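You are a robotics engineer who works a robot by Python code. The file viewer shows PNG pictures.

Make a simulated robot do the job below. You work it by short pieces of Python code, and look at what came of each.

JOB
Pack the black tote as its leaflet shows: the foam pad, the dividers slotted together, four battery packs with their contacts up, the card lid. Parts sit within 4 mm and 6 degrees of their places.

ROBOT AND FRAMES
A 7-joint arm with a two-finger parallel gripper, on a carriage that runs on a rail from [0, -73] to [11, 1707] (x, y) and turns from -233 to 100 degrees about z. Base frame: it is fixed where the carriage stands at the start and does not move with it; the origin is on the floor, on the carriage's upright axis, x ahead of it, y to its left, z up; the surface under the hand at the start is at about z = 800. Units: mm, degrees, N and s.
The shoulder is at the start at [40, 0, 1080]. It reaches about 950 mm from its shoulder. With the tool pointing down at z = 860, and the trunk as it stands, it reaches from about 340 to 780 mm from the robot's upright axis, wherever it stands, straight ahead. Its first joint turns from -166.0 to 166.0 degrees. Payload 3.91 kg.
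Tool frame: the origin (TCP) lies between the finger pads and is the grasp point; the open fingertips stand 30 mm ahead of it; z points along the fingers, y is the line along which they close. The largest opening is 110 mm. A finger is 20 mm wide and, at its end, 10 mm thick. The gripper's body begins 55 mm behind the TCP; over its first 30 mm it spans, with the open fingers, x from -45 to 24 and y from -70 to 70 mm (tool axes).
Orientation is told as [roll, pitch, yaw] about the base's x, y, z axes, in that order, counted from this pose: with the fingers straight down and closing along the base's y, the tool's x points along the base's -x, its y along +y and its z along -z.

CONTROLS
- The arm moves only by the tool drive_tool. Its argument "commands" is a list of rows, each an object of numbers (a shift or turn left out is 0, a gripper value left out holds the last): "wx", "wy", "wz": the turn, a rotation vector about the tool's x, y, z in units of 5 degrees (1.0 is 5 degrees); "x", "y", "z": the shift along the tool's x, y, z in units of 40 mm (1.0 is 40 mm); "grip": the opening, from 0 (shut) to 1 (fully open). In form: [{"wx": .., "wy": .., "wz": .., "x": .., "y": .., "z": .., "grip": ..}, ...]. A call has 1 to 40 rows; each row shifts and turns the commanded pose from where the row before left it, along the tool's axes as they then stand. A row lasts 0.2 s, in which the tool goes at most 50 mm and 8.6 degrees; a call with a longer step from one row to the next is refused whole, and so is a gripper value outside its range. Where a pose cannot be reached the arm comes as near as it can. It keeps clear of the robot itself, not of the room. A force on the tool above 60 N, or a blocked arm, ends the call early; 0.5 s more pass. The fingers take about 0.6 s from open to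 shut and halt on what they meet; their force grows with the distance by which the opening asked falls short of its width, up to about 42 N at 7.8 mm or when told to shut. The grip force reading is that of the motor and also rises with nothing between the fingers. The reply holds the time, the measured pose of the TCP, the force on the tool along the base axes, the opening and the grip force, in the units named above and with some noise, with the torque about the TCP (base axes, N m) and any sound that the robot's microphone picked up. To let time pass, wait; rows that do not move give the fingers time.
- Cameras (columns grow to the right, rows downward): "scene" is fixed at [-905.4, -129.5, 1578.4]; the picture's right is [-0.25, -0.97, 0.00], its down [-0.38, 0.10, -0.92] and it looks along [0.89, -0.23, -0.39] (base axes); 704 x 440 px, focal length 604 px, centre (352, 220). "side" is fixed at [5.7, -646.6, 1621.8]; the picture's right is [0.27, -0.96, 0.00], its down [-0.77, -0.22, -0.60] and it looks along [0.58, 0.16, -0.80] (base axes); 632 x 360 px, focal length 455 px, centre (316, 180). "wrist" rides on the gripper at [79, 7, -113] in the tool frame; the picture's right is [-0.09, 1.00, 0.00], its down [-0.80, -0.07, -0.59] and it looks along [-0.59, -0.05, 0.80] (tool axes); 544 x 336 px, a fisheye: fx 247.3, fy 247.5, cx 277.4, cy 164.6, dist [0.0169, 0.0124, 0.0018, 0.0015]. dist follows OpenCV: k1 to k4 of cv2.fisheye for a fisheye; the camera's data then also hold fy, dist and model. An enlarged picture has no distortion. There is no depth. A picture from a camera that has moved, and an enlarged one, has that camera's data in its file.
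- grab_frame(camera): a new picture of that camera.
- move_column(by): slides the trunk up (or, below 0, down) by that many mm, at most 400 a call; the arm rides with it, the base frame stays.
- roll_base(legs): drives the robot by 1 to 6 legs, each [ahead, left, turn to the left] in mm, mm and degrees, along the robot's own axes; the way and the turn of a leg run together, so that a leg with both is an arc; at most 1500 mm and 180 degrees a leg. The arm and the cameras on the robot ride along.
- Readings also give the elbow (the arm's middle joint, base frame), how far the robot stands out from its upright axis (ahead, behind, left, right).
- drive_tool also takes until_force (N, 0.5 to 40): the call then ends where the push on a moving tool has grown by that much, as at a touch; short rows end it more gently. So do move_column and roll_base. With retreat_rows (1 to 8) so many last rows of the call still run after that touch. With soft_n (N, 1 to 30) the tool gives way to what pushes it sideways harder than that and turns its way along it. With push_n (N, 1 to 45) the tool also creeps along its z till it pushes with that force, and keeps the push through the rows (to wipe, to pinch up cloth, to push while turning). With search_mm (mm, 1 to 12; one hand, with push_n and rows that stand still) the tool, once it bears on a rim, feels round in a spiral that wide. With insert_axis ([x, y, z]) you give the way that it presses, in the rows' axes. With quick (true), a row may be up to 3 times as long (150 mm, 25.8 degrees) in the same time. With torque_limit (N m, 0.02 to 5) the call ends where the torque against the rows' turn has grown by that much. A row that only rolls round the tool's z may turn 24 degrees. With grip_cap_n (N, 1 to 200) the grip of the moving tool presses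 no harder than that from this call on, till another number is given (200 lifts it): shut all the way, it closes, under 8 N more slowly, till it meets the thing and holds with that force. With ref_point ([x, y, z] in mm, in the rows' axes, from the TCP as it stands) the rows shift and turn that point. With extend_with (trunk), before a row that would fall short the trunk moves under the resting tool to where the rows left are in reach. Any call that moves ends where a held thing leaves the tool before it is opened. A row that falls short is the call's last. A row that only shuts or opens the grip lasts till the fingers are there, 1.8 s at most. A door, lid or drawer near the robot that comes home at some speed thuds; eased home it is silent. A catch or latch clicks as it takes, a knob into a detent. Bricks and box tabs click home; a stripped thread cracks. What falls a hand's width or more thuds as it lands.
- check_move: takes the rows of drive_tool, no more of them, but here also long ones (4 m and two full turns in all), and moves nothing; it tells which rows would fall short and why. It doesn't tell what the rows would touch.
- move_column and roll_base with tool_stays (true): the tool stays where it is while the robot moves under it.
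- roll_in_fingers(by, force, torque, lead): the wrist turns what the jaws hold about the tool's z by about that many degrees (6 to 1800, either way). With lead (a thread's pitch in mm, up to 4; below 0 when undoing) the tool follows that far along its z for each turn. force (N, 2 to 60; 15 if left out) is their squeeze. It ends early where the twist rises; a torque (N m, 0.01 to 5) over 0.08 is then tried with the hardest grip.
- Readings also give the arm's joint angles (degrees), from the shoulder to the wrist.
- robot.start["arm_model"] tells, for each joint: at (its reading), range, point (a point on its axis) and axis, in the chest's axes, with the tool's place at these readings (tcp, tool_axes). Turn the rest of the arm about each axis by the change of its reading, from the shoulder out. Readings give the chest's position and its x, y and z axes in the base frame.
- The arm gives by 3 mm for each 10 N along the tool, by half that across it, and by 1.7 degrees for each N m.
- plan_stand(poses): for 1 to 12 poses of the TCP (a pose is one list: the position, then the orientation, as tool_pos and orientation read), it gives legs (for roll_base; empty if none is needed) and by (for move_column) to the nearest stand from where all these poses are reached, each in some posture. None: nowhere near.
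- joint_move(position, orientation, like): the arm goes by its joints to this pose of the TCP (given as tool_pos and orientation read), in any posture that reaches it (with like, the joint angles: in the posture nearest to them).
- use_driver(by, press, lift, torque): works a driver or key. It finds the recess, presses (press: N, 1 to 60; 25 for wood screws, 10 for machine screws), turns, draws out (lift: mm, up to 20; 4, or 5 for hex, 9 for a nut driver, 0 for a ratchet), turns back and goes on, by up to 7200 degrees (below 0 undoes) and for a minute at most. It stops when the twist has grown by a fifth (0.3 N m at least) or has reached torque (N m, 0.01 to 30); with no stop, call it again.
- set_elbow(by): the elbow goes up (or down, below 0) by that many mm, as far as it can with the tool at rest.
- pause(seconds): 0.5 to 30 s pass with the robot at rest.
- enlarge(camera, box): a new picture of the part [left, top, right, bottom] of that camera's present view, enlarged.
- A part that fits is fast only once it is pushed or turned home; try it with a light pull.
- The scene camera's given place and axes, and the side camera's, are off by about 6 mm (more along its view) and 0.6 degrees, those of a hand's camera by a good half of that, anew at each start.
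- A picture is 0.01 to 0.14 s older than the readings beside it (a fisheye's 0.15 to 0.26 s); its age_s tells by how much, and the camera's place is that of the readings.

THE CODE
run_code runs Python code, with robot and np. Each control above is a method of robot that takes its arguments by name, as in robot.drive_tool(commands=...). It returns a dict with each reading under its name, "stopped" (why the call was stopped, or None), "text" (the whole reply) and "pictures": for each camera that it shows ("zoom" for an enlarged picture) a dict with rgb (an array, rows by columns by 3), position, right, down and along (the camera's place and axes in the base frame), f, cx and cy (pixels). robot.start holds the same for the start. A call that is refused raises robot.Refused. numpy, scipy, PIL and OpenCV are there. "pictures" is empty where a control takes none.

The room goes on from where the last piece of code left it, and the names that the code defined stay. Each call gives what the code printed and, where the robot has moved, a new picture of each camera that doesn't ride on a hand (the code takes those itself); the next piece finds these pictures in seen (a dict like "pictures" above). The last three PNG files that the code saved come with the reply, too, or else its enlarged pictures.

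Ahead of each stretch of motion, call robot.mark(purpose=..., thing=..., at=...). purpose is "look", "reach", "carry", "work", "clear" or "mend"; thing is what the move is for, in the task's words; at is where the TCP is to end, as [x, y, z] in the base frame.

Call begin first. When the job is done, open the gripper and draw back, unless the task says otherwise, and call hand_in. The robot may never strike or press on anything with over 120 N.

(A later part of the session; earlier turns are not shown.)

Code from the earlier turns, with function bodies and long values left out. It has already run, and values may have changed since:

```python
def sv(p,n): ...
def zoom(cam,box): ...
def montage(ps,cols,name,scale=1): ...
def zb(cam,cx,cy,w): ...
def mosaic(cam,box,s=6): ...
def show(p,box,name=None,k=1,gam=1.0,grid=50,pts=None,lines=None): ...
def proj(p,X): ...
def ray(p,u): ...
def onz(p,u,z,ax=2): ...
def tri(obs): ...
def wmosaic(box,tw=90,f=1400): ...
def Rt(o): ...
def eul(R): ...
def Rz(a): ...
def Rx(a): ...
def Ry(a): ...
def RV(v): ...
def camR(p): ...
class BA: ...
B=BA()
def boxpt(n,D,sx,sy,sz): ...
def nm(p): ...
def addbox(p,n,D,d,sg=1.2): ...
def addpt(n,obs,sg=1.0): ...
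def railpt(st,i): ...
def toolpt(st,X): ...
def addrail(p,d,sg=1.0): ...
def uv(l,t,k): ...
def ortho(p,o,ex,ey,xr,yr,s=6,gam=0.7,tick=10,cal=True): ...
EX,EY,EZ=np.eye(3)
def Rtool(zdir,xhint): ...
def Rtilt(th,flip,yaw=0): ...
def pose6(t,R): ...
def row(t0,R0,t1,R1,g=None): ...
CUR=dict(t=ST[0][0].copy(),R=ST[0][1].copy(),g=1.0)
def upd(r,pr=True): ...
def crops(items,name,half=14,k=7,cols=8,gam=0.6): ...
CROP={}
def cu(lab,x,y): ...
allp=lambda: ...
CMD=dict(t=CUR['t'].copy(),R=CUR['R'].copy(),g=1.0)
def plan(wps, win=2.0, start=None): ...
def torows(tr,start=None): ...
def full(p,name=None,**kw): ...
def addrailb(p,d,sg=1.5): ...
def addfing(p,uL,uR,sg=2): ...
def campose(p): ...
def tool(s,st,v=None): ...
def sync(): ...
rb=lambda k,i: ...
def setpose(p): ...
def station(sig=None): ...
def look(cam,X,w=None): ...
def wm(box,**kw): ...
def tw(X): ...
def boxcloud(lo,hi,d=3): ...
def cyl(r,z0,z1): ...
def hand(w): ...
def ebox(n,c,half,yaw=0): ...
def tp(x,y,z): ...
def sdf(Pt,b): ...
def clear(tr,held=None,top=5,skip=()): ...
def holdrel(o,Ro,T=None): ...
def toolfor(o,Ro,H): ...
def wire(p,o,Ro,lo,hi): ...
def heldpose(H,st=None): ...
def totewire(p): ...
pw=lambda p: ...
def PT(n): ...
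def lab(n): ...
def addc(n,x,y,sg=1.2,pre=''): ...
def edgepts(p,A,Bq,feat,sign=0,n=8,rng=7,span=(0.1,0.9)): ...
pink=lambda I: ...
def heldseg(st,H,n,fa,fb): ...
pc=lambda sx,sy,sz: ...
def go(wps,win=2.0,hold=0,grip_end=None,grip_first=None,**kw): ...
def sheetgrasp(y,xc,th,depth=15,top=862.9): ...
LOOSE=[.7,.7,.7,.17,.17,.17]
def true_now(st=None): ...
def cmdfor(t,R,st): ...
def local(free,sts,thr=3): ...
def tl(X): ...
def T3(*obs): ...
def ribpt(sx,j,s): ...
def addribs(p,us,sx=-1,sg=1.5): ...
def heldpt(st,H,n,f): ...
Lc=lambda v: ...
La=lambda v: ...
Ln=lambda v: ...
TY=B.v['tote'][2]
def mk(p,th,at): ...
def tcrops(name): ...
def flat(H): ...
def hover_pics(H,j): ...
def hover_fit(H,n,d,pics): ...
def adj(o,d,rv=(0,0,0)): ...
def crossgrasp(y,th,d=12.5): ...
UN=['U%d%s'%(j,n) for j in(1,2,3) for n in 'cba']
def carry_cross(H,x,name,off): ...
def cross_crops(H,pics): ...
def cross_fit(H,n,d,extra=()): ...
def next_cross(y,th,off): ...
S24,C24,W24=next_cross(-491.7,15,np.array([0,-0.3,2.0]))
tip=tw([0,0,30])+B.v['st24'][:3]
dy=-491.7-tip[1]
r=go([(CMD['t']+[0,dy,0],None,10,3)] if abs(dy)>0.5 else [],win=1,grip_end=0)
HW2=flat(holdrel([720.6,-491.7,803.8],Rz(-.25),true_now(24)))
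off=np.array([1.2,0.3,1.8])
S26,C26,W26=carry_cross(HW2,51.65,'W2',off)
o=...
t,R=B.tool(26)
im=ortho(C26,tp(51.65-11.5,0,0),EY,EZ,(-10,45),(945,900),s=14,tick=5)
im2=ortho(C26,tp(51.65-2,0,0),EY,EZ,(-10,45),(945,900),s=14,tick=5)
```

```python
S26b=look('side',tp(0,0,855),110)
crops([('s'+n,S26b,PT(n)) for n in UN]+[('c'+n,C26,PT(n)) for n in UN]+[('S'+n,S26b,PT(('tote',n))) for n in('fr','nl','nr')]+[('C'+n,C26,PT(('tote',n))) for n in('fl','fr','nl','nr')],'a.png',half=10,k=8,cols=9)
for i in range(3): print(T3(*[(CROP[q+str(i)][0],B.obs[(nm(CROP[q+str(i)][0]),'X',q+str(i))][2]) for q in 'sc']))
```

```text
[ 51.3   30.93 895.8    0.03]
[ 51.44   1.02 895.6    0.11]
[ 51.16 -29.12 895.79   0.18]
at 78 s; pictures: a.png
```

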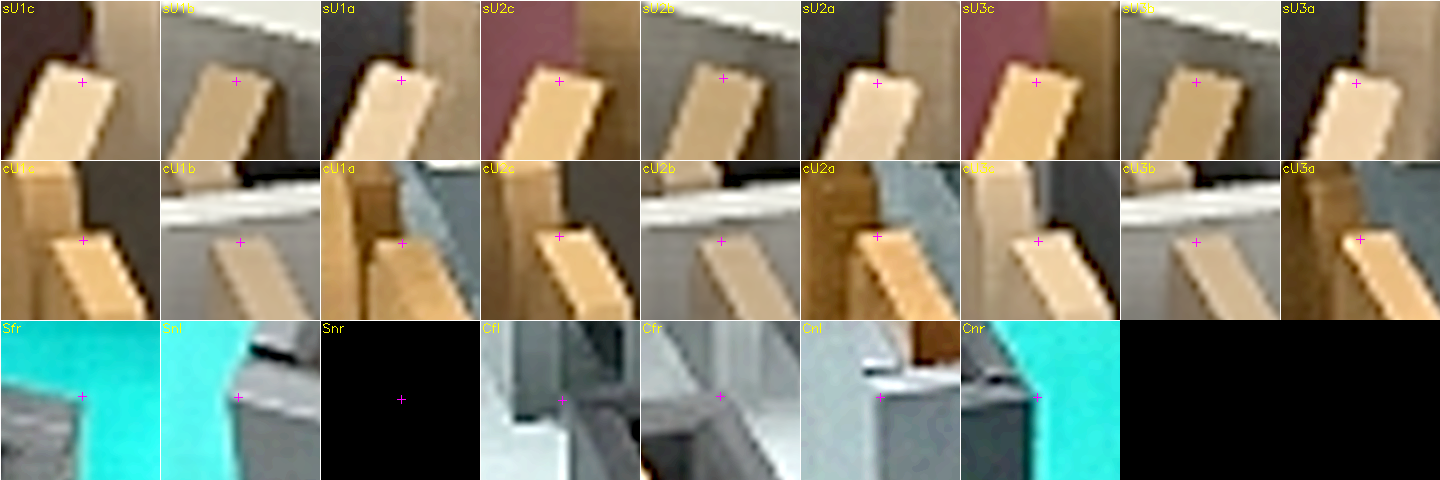

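```python
def dropU(before):
    for key in [k for k,v in B.obs.items() if isinstance(k,tuple) and k[1] in UN and v[0]['st']<before]: B.obs.pop(key)
dropU(26)
for n,u,w_ in zip(UN,[(83,68),(242,70),(406,68),(570,71),(732,68),(888,73),(1043,68),(1207,70),(1368,73)],[(81,236),(241,237),(402,239),(564,231),(727,236),(884,232),(1044,234),(1204,236),(1370,233)]):
    addc(n,*u,.6,pre='s');addc(n,*w_,.6,pre='c')
local(['st26','hw2']+UN,[26])
for n in UN: print(n,tl(B.v[n]))
o=[tl(heldpt(26,HW2,'hw2',lambda v:X)(B.v)) for X in([-30,0,0],[0,0,0],[30,0,0],[0,0,58])];print(np.array(o))
t,R=B.tool(26)
for X in([10,0,30],[-10,0,30],[10,0,17]): print(tl(t+R@X)-o[3]+[0,0,863.7])
```

```text
cost 10.089873569854179 n 103
st26 [ 2.11  0.86 -0.4   0.31  0.2  -0.18] +- [0.35 0.3  0.45 0.22 0.21 0.13]
hw2 [ 0.02  0.17 -0.05 -0.21 -0.05  0.4 ] +- [0.24 0.17 0.44 0.3  0.18 0.22]
U1c [ 484.44 -455.05  863.64] +- [0.18 0.14 0.12]
U1b [ 536.67 -455.65  863.63] +- [0.17 0.13 0.12]
U1a [ 588.8  -456.15  863.7 ] +- [0.19 0.15 0.13]
U2c [ 483.96 -485.01  863.67] +- [0.17 0.14 0.12]
U2b [ 536.19 -485.58  863.68] +- [0.16 0.14 0.12]
U2a [ 588.46 -485.99  863.67] +- [0.28 0.18 0.14]
U3c [ 483.5  -515.18  863.67] +- [0.19 0.15 0.12]
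U3b [ 535.67 -515.61  863.7 ] +- [0.18 0.16 0.13]
U3a [ 588.01 -515.96  863.68] +- [0.28 0.18 0.14]
U1c [-55.97  30.19 863.64]
U1b [ -3.74  29.81 863.63]
U1a [ 48.39  29.54 863.7 ]
U2c [-56.32   0.24 863.67]
U2b [ -4.09  -0.11 863.68]
U2a [ 48.18  -0.3  863.67]
U3c [-56.65 -29.94 863.67]
U3b [ -4.48 -30.15 863.7 ]
U3a [ 47.86 -30.27 863.68]
[[ 52.51  31.17 866.47]
 [ 52.42   1.17 866.33]
 [ 52.33 -28.83 866.19]
 [ 52.84   0.89 924.33]]
[ -0.23  20.62 849.21]
[ -0.4    1.26 854.24]
[ -0.15  23.88 861.8 ]
at 78 s; pictures: none, as the robot has not moved
```

```python
t1,R1=adj(tp(52.4,1.2,866.3),[-0.1,-1.15,-1.5],(-0.2,-0.3,-0.25))
r=go([(t1,R1,None,2),(t1+[0,0,-47],None,None,5),(t1+[0,0,-59.2],None,None,2.5)],win=1.5,hold=3,until_force=4)
k=station(LOOSE)
montage([full(p) for p in(look('side',tp(20,0,850),120),look('scene',tp(0,0,850)),look('wrist',tw([30,0,10]),200))],2,'a.png')
```

```text
t 81.8 pos [588.8, -469.6, 891.2] ori [0.5, -15.1, -91.3] F [0.4, -0.6, 0.9] M [0.0, 0.01, -0.02] w 1.7 gf 41.7 q [-34.2, 61.5, -41.8, 72.1, 30.2, 49.9, 44.5] stop stopped in row 15: the force on the tool changed by as much as was asked; the commanded pose now lies on the row's line, as far along as the tool got {"joints allow a turn about the tool's z of": [140.0, -260.0], 'stopped in row 15': "the force on the tool changed by as much as was asked; the commanded pose now lies on the row's line, as far along as the tool got"}
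  rows 20 at [ 588.72 -469.35  891.72] meas-cmd [-1.8  -1.21 10.69 -0.04 -0.09 -0.12]
time_s: 81.8
tool_pos: [588.8, -469.6, 891.2]
orientation: [0.5, -15.1, -91.3]
wrist_force: [0.4, -0.6, 0.9]
moment: [0.0, 0.01, -0.02]
gripper_width: 1.7
grasp_force: 41.7
joint angles: [-34.2, 61.5, -41.8, 72.1, 30.2, 49.9, 44.5]
elbow: [369.8, -165.2, 1235.8]
joints allow a turn about the tool's z of: [140.0, -260.0]
trunk travel left (down, up): [-525.0, 65.0]
robot x, y, heading: [-1.6, -72.3, -41.3]
stands out: [753.0, 1390.0, 1583.0, 236.0]
chest position: [-1.0, -72.1, 1081.0]
chest axes: [[0.7525, -0.6586, 0.0], [0.6586, 0.7525, 0.0], [0.0, 0.0, 1.0]]
stopped in row 15: the force on the tool changed by as much as was asked; the commanded pose now lies on the row's line, as far along as the tool got
at 82 s; pictures: scene, side, a.png
```

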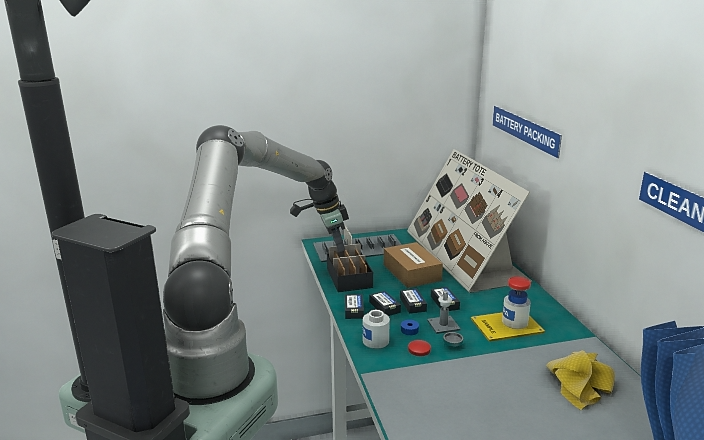

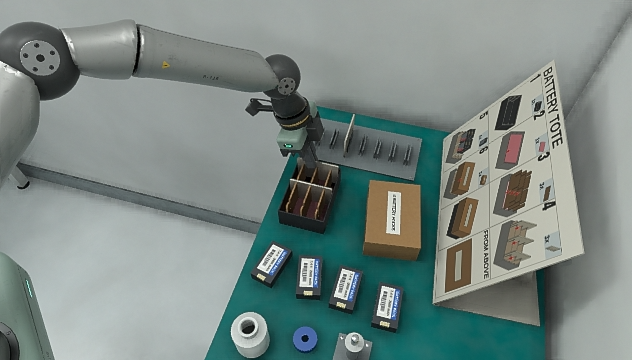

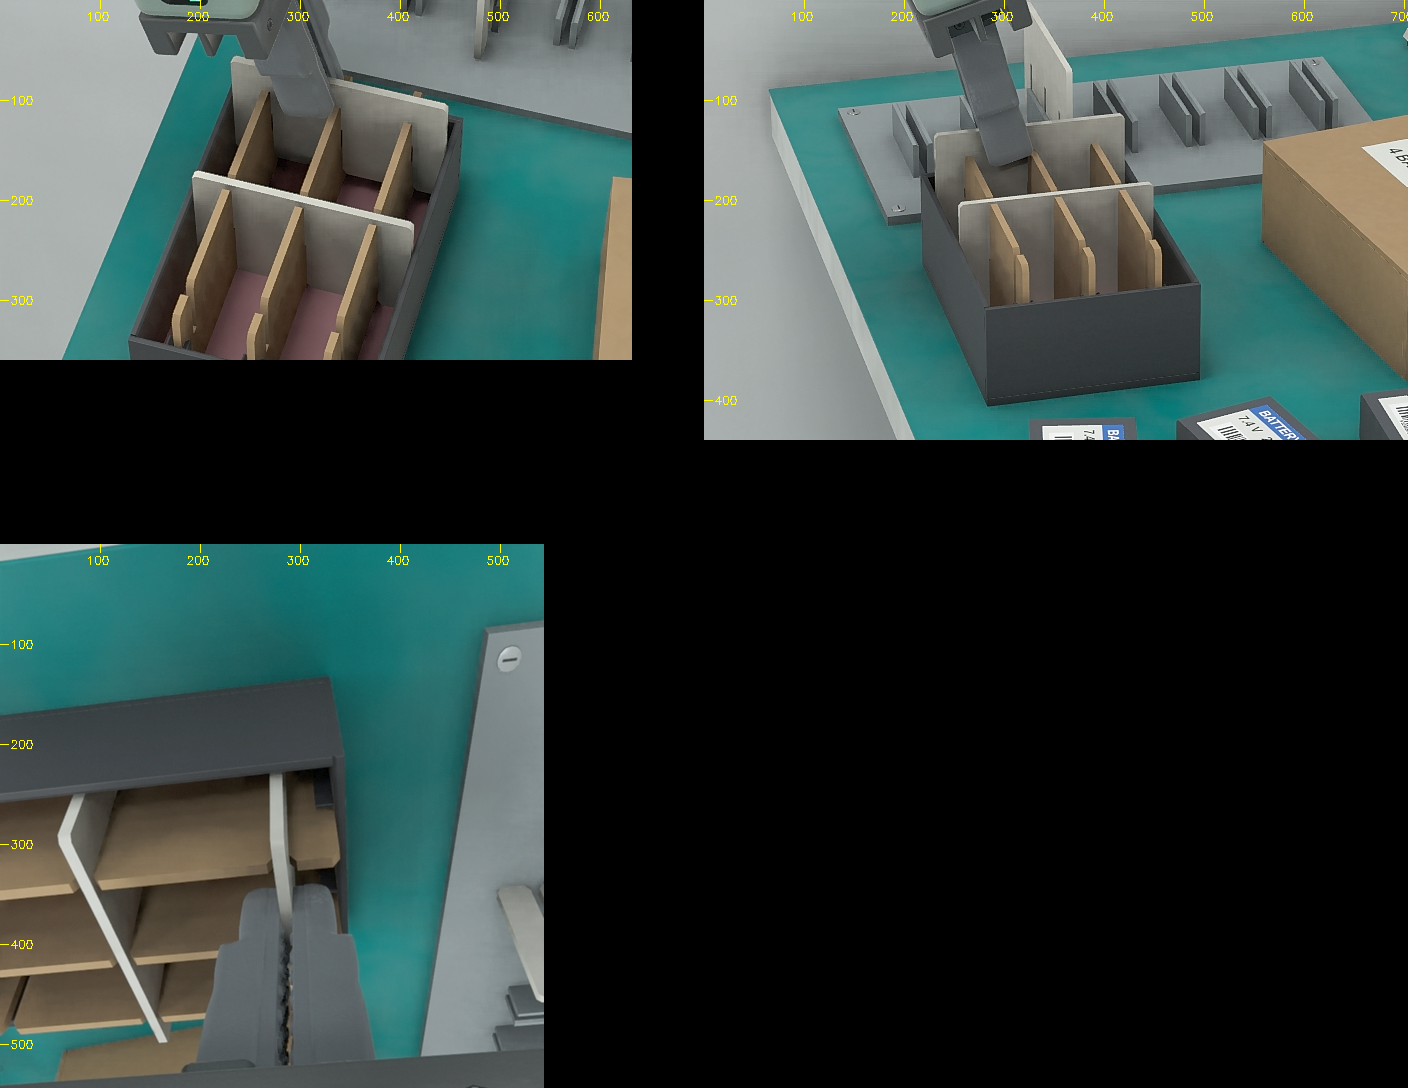

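```python
CMD.update(t=np.array([t1[0],t1[1],CUR['t'][2]+0.4]),R=R1)
mk('clear','cross divider',CMD['t']+[0,0,25])
r=go([(CMD['t']+[0,0,1],None,13,1)],win=0.5,hold=2)
k=station(LOOSE)
montage([full(p,k=1.3) for p in(look('side',tp(20,0,850),110),look('scene',tp(0,0,850),80))],2,'a.png')
```

```text
t 82.8 pos [589.0, -469.8, 891.6] ori [0.6, -15.1, -91.3] F [-0.1, 0.1, -0.3] M [-0.04, -0.01, 0.03] w 13.1 gf 0.1 q [-34.2, 61.5, -41.9, 72.1, 30.2, 49.8, 44.5] stop None {'mean force': [-0.23, -0.3, 0.16], "joints allow a turn about the tool's z of": [140.0, -260.0]}
  rows 4 at [ 588.92 -469.53  892.11] meas-cmd [-1.6  -1.4  -1.01 -0.08 -0.13 -0.1 ]
at 83 s; pictures: scene, side, a.png
```

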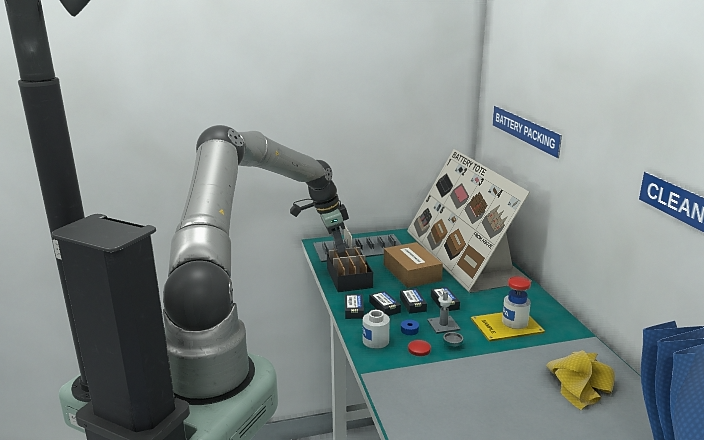

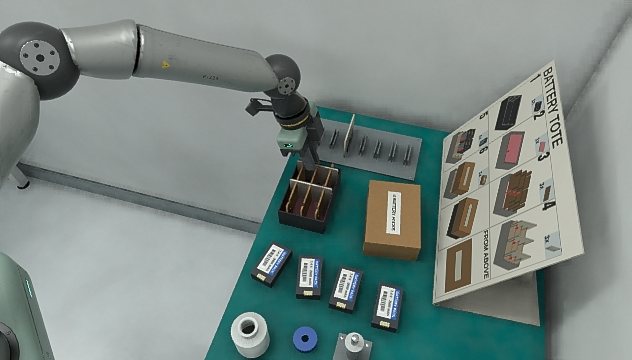

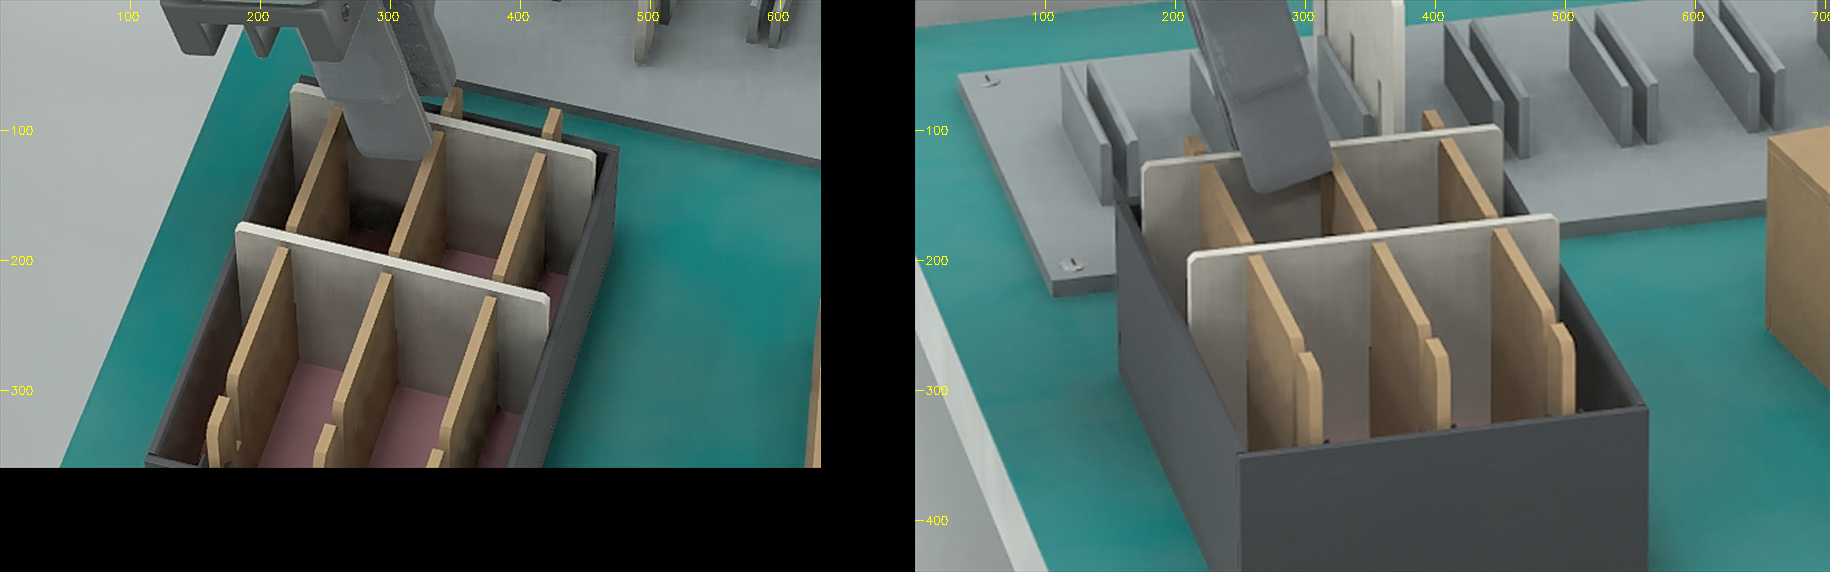

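```python
ebox('TW2',tp(52.3,0,834.7),[1.5,45,29],TY)
t0=CMD['t'].copy();off=np.array([1.6,-0.5,0.])
tG,RG=crossgrasp(-526.75,20.5,12);tG=tG+[0.2,0,0]-off
mk('reach','cross divider',tG)
wps=[(t0+[0,0,26],None,16,16),(tG+[-12,0,42],RG,20,36,8),(tG,RG,20,15)]
print(clear(plan(wps)),robot.check_move(commands=torows(plan(wps)))['text'])
r=go(wps,hold=1);k=station([2,2,2,.25,.25,.25]);print(k);B.v['st%d'%k][:3]=off
w=wm([160,30,440,198]);full(w,'b.png',k=.7)
s=look('side',tw([22,0,-50]));c=look('scene',tw([22,0,-50]))
crops([('w'+n,w,PT(n)) for n in('w3n','w3f','scr','scr2','tab','scr5')]+[('Sr%d'%i,s,railpt(k,i)(B.v)) for i in (0,1,3)]+[('Cr%d'%i,c,railpt(k,i)(B.v)) for i in (0,2,3)],'a.png',half=24,k=5,cols=6)
```

```text
[(('fp', 'TW2'), 3.9), (('fm', 'TL2'), 6.6), (('fp', 'TL2'), 6.6), (('fm', 'TW2'), 7.4), (('fm', 'W3'), 8.0)] every row is in reach
t 86.8 pos [694.8, -526.5, 878.6] ori [0.2, -20.4, -0.4] F [0.2, 0.2, 0.6] M [0.01, -0.01, 0.01] w 18.9 gf 0.1 q [-7.1, 75.2, -6.6, 31.8, 21.3, 57.6, -43.4] stop None {"joints allow a turn about the tool's z of": [220.0, -140.0]}
  rows 19 at [ 695.05 -526.74  879.78] meas-cmd [-0.89 -0.58 -1.42  0.19  0.17 -0.12]
29
at 87 s; pictures: scene, side, b.png, a.png
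```

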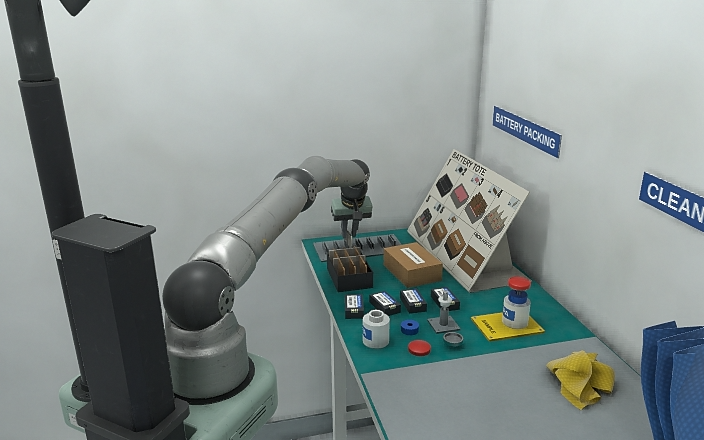

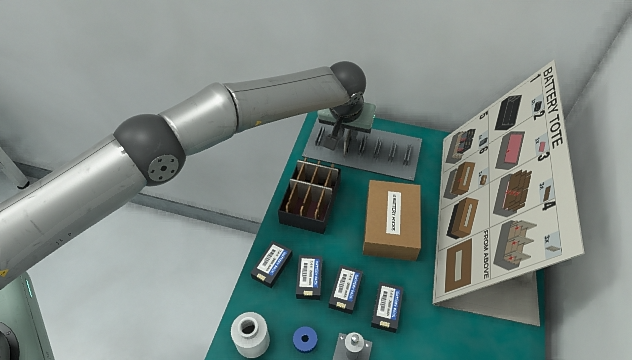

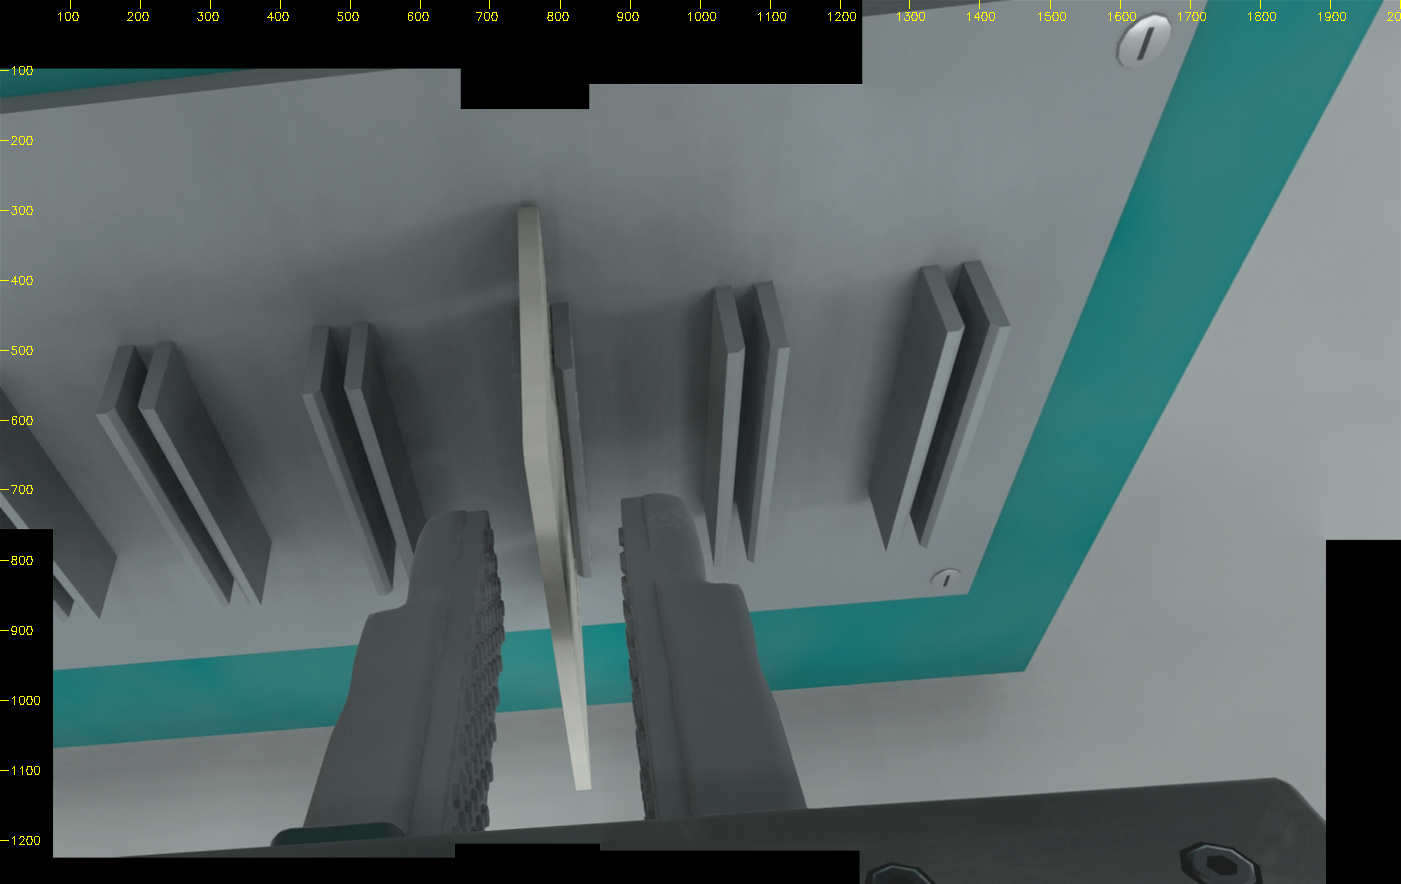

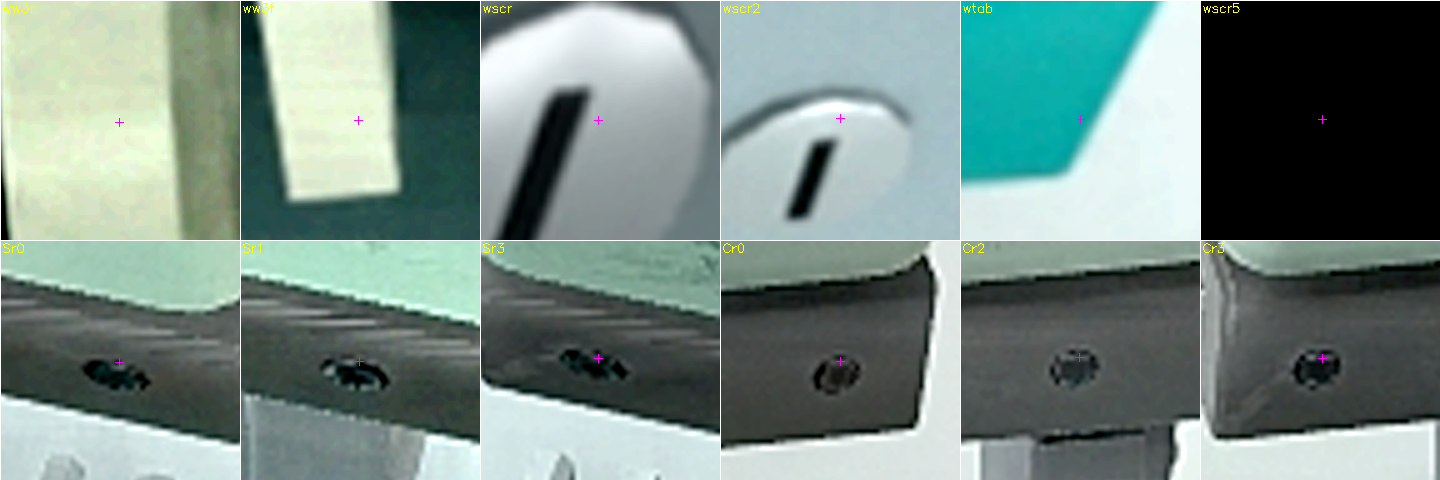

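```python
for n,u in {'w3f':(345,196),'scr2':(811,179),'tab':(1069,176)}.items(): addc(n,*u,1.5,pre='w')
addc('w3n',94,200,4,pre='w')
addrail(s,{0:cu('Sr0',116,375),1:cu('Sr1',355,373),3:cu('Sr3',594,363)});addrail(c,{0:cu('Cr0',836,374),2:cu('Cr2',1074,369),3:cu('Cr3',1316,369)})
local(['st29'],[29]);t,R=true_now(29);want=crossgrasp(-526.7,20.5,12);d=(want[0]+want[1]@[0,0,30]+[-0.2,0,0])-(t+R@[0,0,30]);print(d);assert np.abs(d).max()<2.5
r=go([(CMD['t']+d,None,10,3)] if np.abs(d).max()>0.5 else [],win=1,grip_end=0)
k=station(LOOSE)
HW3=flat(holdrel([720.6,-526.7,803.8],Rz(-.25),true_now(29)));print(HW3[0])
assert r['gripper_width']>0.5
off=np.array([1.5,0.9,-0.7])
S31,C31,W31=carry_cross(HW3,-52.2,'W3',off);B.v['st31'][:3]=off
cross_crops(HW3,(S31,C31,W31))
```

```text
cost 4.1981988491264515 n 26
st29 [ 1.23  0.05 -1.48  0.24  0.44 -0.01] +- [0.38 0.12 0.3  0.11 0.09 0.09]
[ 0.18 -0.62  1.56]
t 88.0 pos [694.9, -527.9, 881.4] ori [0.3, -20.4, -0.4] F [0.0, -0.3, -0.4] M [-0.01, 0.01, 0.0] w 1.5 gf 42.1 q [-7.0, 75.3, -6.6, 31.4, 21.3, 58.0, -43.4] stop None {"joints allow a turn about the tool's z of": [220.0, -140.0]}
  rows 3 at [ 694.82 -528.15  881.61] meas-cmd [-1.3  -1.37 -1.15  0.19  0.14 -0.09]
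[ 4.74  0.   80.76]
[(('held', 'TL2'), 5.7), (('held', 'TL3'), 5.7), (('held', 'TL1'), 5.9), (('held', 'table'), 8.6), (('held', 'TW2'), 20.6)] every row is in reach
final [(('fm', 'TL1'), 1.6), (('fp', 'TL1'), 1.7), (('fp', 'TL2'), 2.1), (('fm', 'TL2'), 2.3), (('fm', 'wn'), 3.6)]
t 92.3 pos [484.6, -463.7, 945.2] ori [0.0, -19.9, -90.6] F [-0.2, -0.6, -0.7] M [-0.01, 0.0, 0.04] w 1.5 gf 41.6 q [-41.4, 46.9, -47.8, 97.2, 26.8, 38.1, 37.1] stop None {"joints allow a turn about the tool's z of": [160.0, -270.0]}
  rows 20 at [ 484.97 -463.55  945.26] meas-cmd [-1.87 -0.78 -1.62  0.15 -0.15  0.26]
31
at 92 s; pictures: scene, side, b.png, a.png
```

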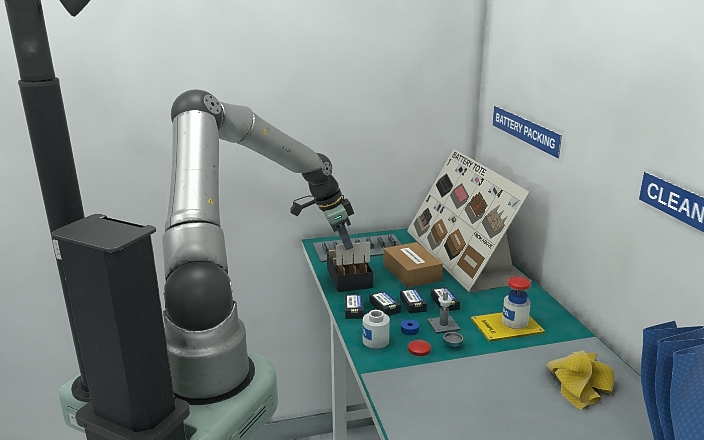

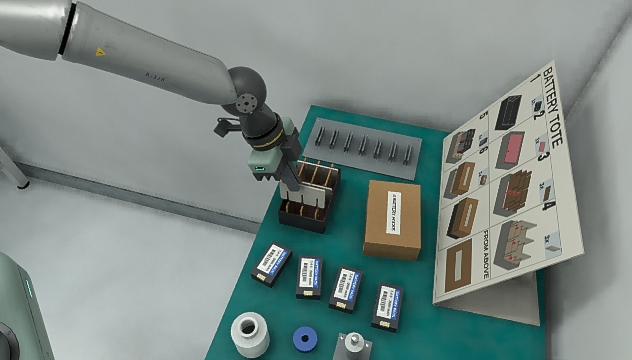

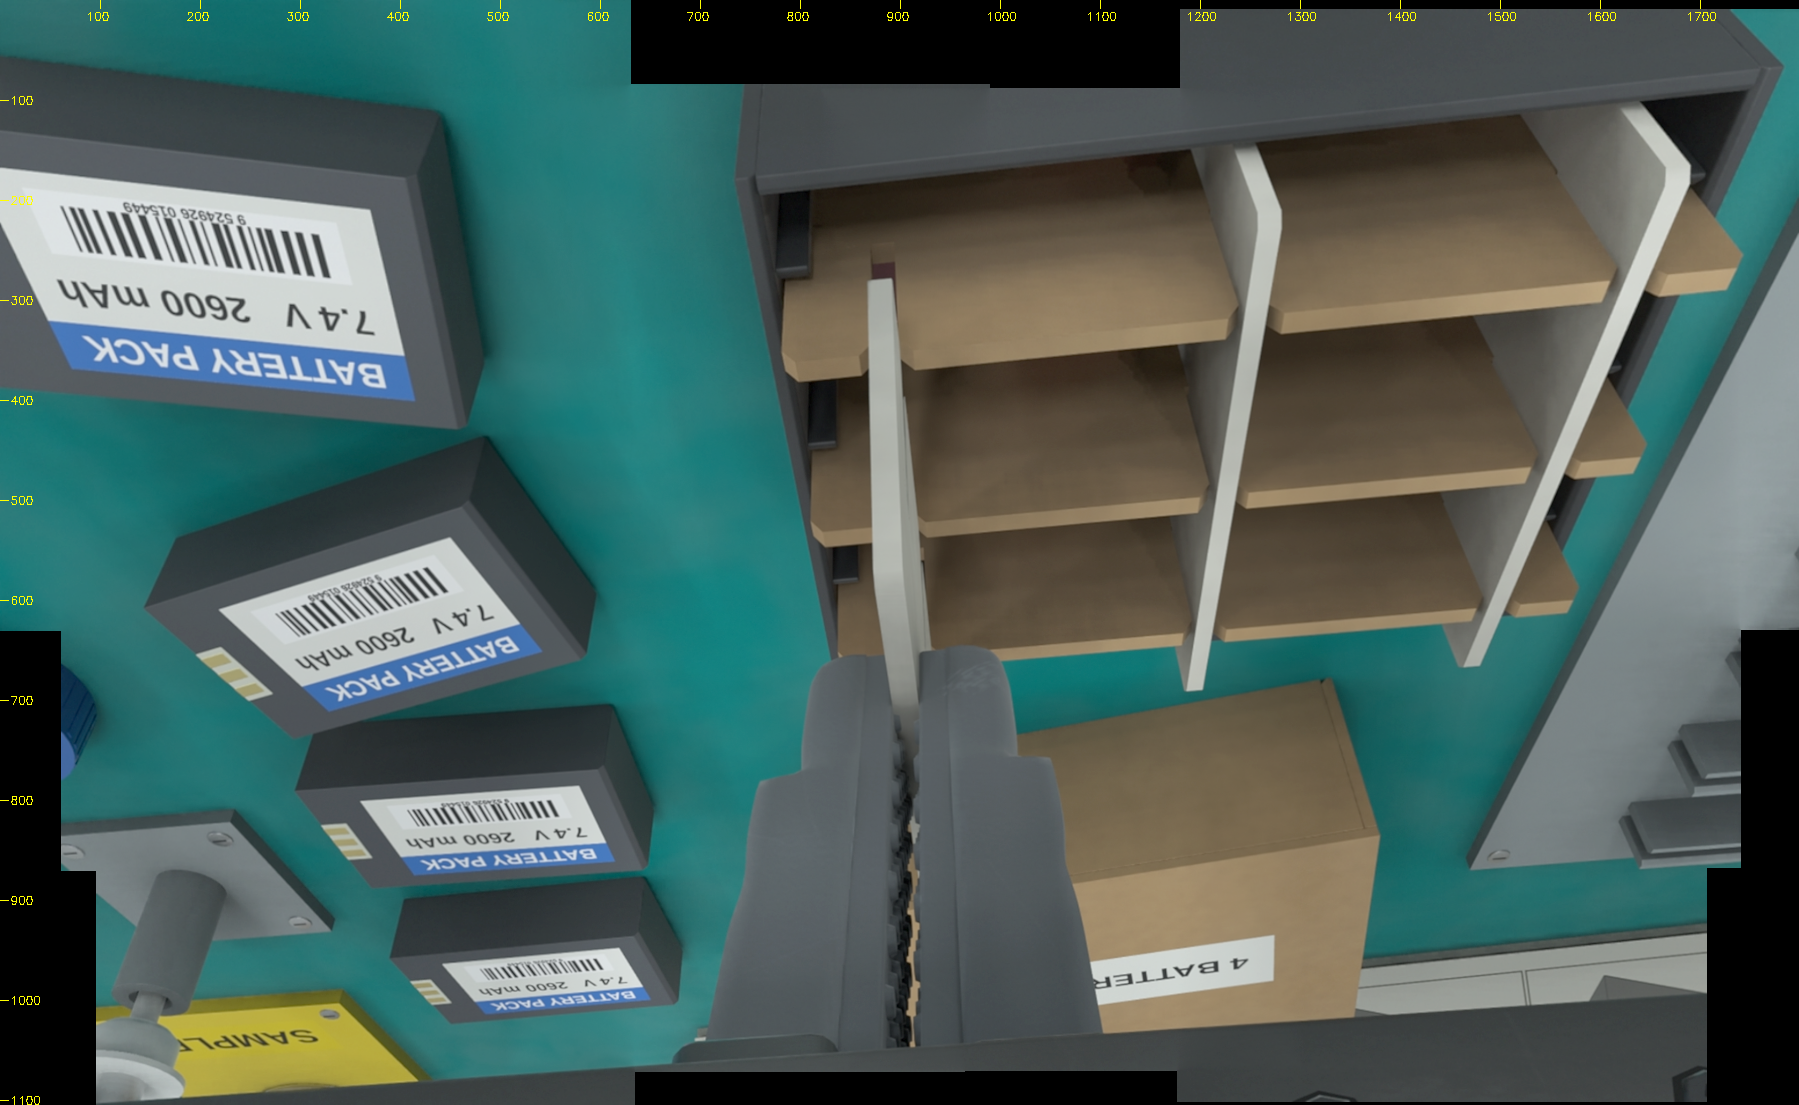

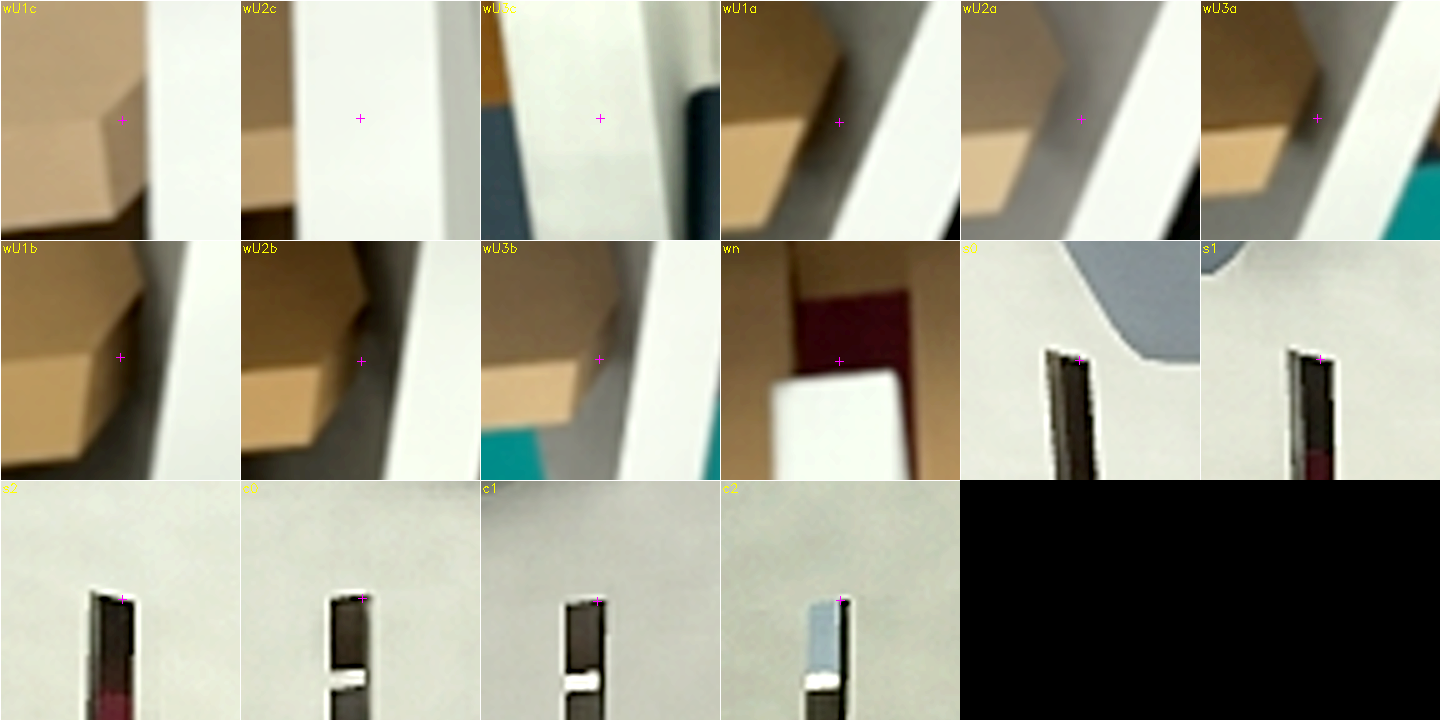

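```python
addbox(W31,'p1','packD',{'flb':(441,111),'fl':(412,178),'fr':(466,429)},2)
addbox(W31,'p2','packD',{'flb':(486,436),'fl':(466,502),'fr':(587,657),'nl':(144,606),'nlb':(176,538),'nr':(294,739)},2)
addbox(W31,'p3','packD',{'flb':(614,704),'fl':(602,766),'fr':(647,868),'nl':(295,790),'nr':(373,887)},2)
addbox(W31,'p4','packD',{'flb':(646,877),'fl':(637,935),'fr':(678,1003),'nl':(389,956),'nr':(451,1023)},2)
addbox(W31,'lid','lidD',{'flb':(1332,679),'fl':(1380,834)},2)
o=cross_fit(HW3,'hw3',{'wU1c':(107,168),'wU1a':(785,172),'wU2a':(1016,170),'wU3a':(1276,158),'wU1b':(85,404),'wU2b':(316,403),'wU3b':(575,390),'wn':(834,376),'s0':(1067,355),'s1':(1311,355),'s2':(112,596),'c0':(350,597),'c1':(585,601),'c2':(830,600)})
for i in range(3): print(T3(*[(CROP[q+str(i)][0],B.obs[(nm(CROP[q+str(i)][0]),'X',q+str(i))][2]) for q in 'sc']))
crops([('s'+n,S31,PT(n)) for n in UN[::3]]+[('c'+n,C31,PT(n)) for n in UN[::3]],'a.png',half=10,k=8,cols=9)
t,R=B.tool(31)
for X in([10,0,30],[-10,0,30],[10,0,17]): print(tl(t+R@X)-o[3]+[0,0,863.7])
```

```text
cost 27.53347270353646 n 82
  big ('wrist31_56', 'p1', 'flb') [-2.67  1.56]
  big ('wrist31_56', 'p1', 'fr') [-2.51 -0.81]
  big ('wrist31_56', 'p2', 'fl') [-0.07  2.29]
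  big ('wrist31_56', 'p2', 'fr') [-2.78  0.27]
  big ('wrist31_56', 'p2', 'nl') [2.88 0.12]
  big ('wrist31_56', 'p2', 'nlb') [ 2.48 -0.03]
  big ('wrist31_56', 'p2', 'nr') [ 2.26 -2.04]
  big ('wrist31_56', 'p3', 'flb') [-3.48 -0.45]
  big ('wrist31_56', 'p4', 'flb') [-3.43 -0.49]
  big ('wrist31_56', 'U2a') [ 3.34 -1.25]
  big ('wrist31_56', 'U2b') [ 2.76 -0.57]
st31 [ 2.04  1.68 -0.24  0.51 -0.1   0.21] +- [0.15 0.14 0.17 0.07 0.06 0.04]
hw3 [ 0.21 -0.23 -0.81  0.15 -0.03  0.01] +- [0.15 0.15 0.21 0.27 0.18 0.19]
[-51.58  31.48 868.38]
[-51.67   1.49 868.11]
[-51.76 -28.51 867.85]
[-51.91   0.97 926.11]
[-53.4   31.25 897.89   0.04]
[-53.41   1.18 897.66   0.12]
[-53.77 -28.92 897.69   0.04]
[  0.47  22.64 852.6 ]
[  0.4    3.79 859.28]
[  0.47  26.98 864.85]
at 92 s; pictures: a.png
```

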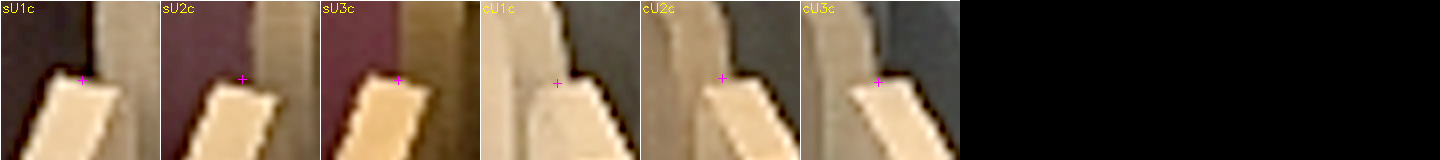

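```python
t1,R1=adj(tp(-51.7,1.4,868),[-0.5,-1.3,-2.5],(-0.35,0.1,-0.3))
r=go([(t1,R1,None,2),(t1+[0,0,-52],None,None,5),(t1+[0,0,-60.2],None,None,2.5)],win=1.5,hold=3,until_force=5)
if r['stopped']: CMD.update(t=np.array([t1[0],t1[1],CUR['t'][2]+1.2]),R=R1)
k=station(LOOSE)
montage([full(p) for p in(look('side',tp(0,0,850),120),look('scene',tp(0,0,850)),look('wrist',tw([30,0,10]),200))],2,'a.png')
```

```text
t 95.0 pos [486.3, -463.2, 908.4] ori [0.0, -20.5, -90.8] F [0.3, 0.4, 0.1] M [0.02, 0.0, 0.02] w 1.5 gf 42.0 q [-39.9, 50.1, -45.3, 97.7, 28.4, 34.1, 37.4] stop stopped in row 11: the force on the tool changed by as much as was asked; the commanded pose now lies on the row's line, as far along as the tool got {"joints allow a turn about the tool's z of": [160.0, -270.0], 'stopped in row 11': "the force on the tool changed by as much as was asked; the commanded pose now lies on the row's line, as far along as the tool got"}
  rows 20 at [ 486.3  -463.74  908.26] meas-cmd [-0.29 -0.16 24.21  0.1  -0.16  0.05]
time_s: 95.0
tool_pos: [486.3, -463.2, 908.4]
orientation: [0.0, -20.5, -90.8]
wrist_force: [0.3, 0.4, 0.1]
moment: [0.02, 0.0, 0.02]
gripper_width: 1.5
grasp_force: 42.0
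joint angles: [-39.9, 50.1, -45.3, 97.7, 28.4, 34.1, 37.4]
elbow: [338.0, -131.7, 1303.2]
joints allow a turn about the tool's z of: [160.0, -270.0]
trunk travel left (down, up): [-525.0, 65.0]
robot x, y, heading: [-1.6, -72.3, -41.3]
stands out: [669.0, 1390.0, 1583.0, 236.0]
chest position: [-0.9, -72.1, 1081.0]
chest axes: [[0.7525, -0.6586, 0.0], [0.6586, 0.7525, 0.0], [0.0, 0.0, 1.0]]
stopped in row 11: the force on the tool changed by as much as was asked; the commanded pose now lies on the row's line, as far along as the tool got
at 95 s; pictures: scene, side, a.png
```

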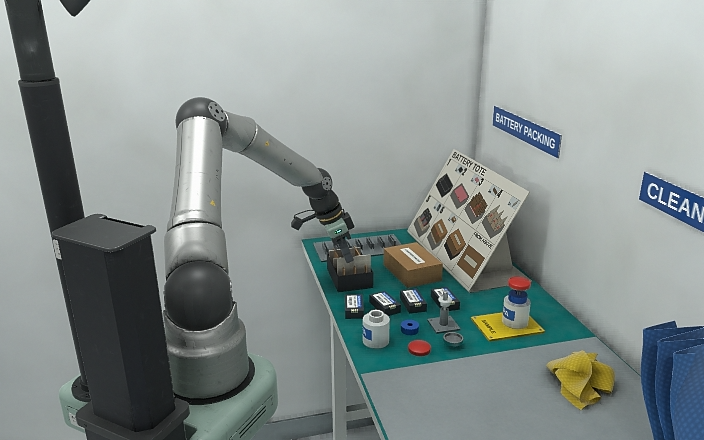

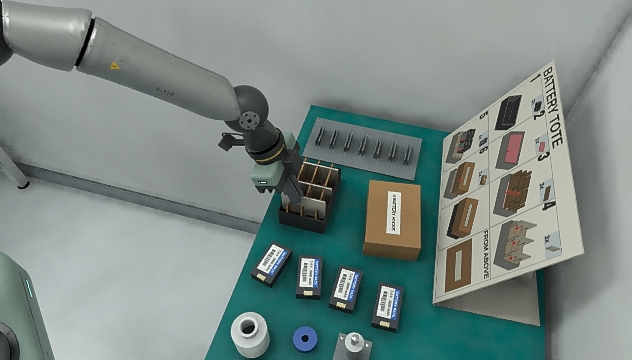

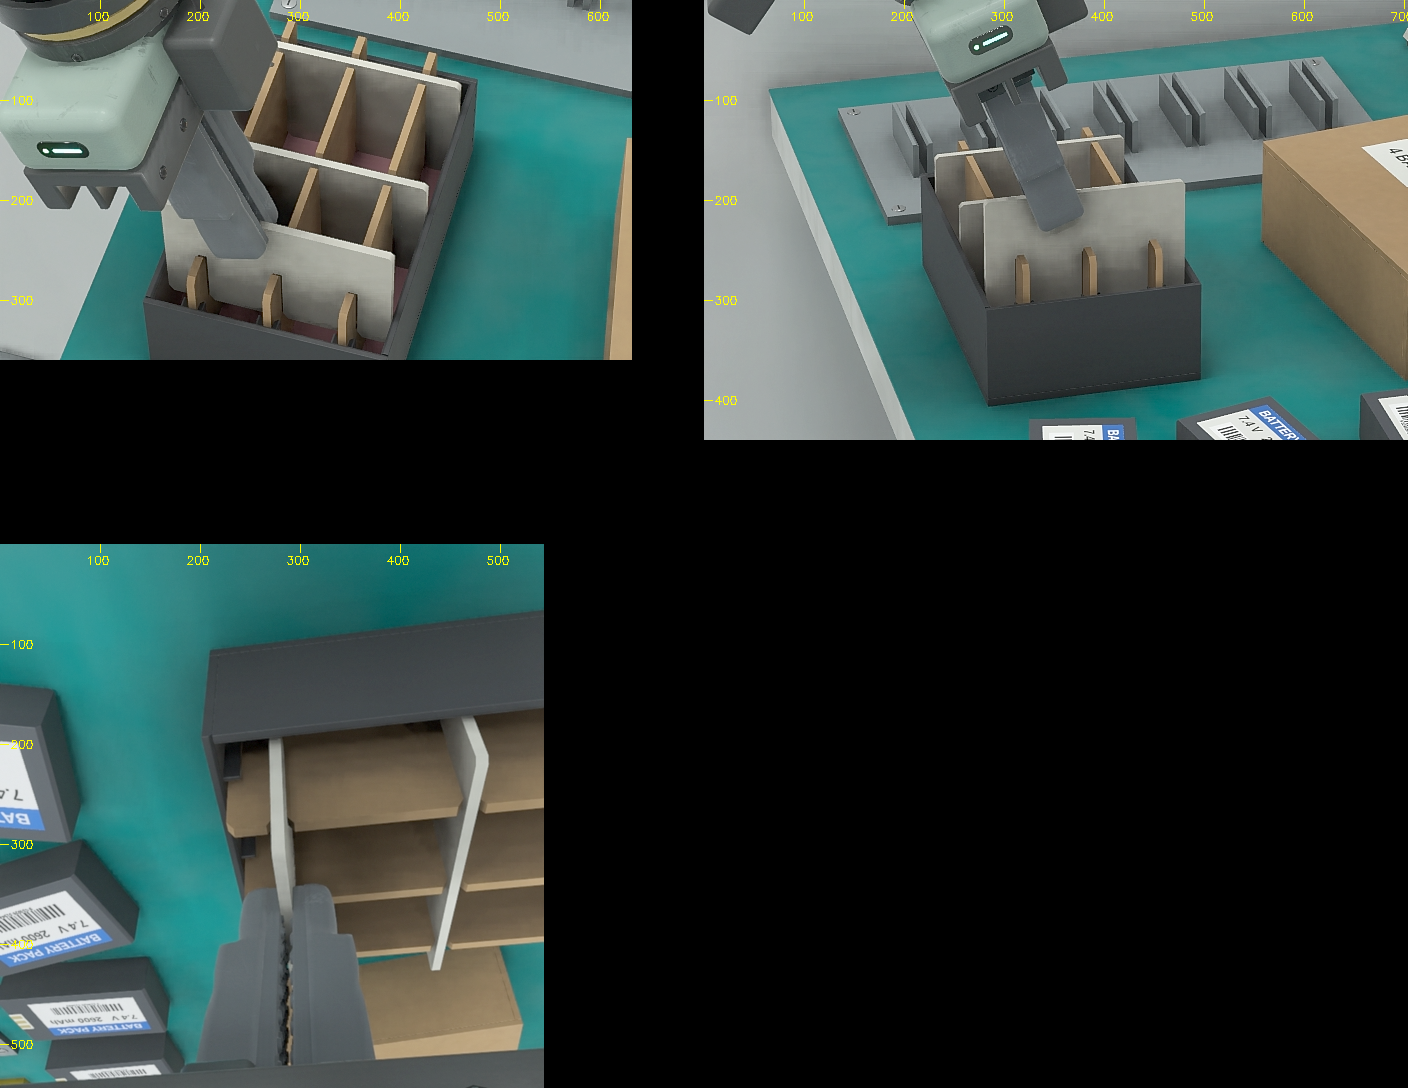

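```python
r=go([(CMD['t']+[0,0,-24.6],None,None,2.5)],win=1.5,hold=3,until_force=7)
if r['stopped']: CMD.update(t=np.array([t1[0],t1[1],CUR['t'][2]+1.2]),R=R1)
k=station(LOOSE)
montage([full(p) for p in(look('side',tp(0,0,850),120),look('scene',tp(0,0,850),80),look('wrist',tw([30,0,10]),200))],2,'a.png')
```

```text
t 98.2 pos [485.2, -464.5, 883.8] ori [0.0, -20.5, -90.8] F [-0.3, 0.2, -0.3] M [0.02, 0.02, -0.01] w 1.5 gf 41.9 q [-38.7, 52.2, -43.3, 97.8, 29.5, 31.6, 37.1] stop None {'mean force': [0.08, 0.11, 0.03], "joints allow a turn about the tool's z of": [160.0, -270.0]}
  rows 15 at [ 485.02 -464.7   884.13] meas-cmd [-1.57 -1.12 -0.74 -0.06 -0.09  0.06]
at 98 s; pictures: scene, side, a.png
```

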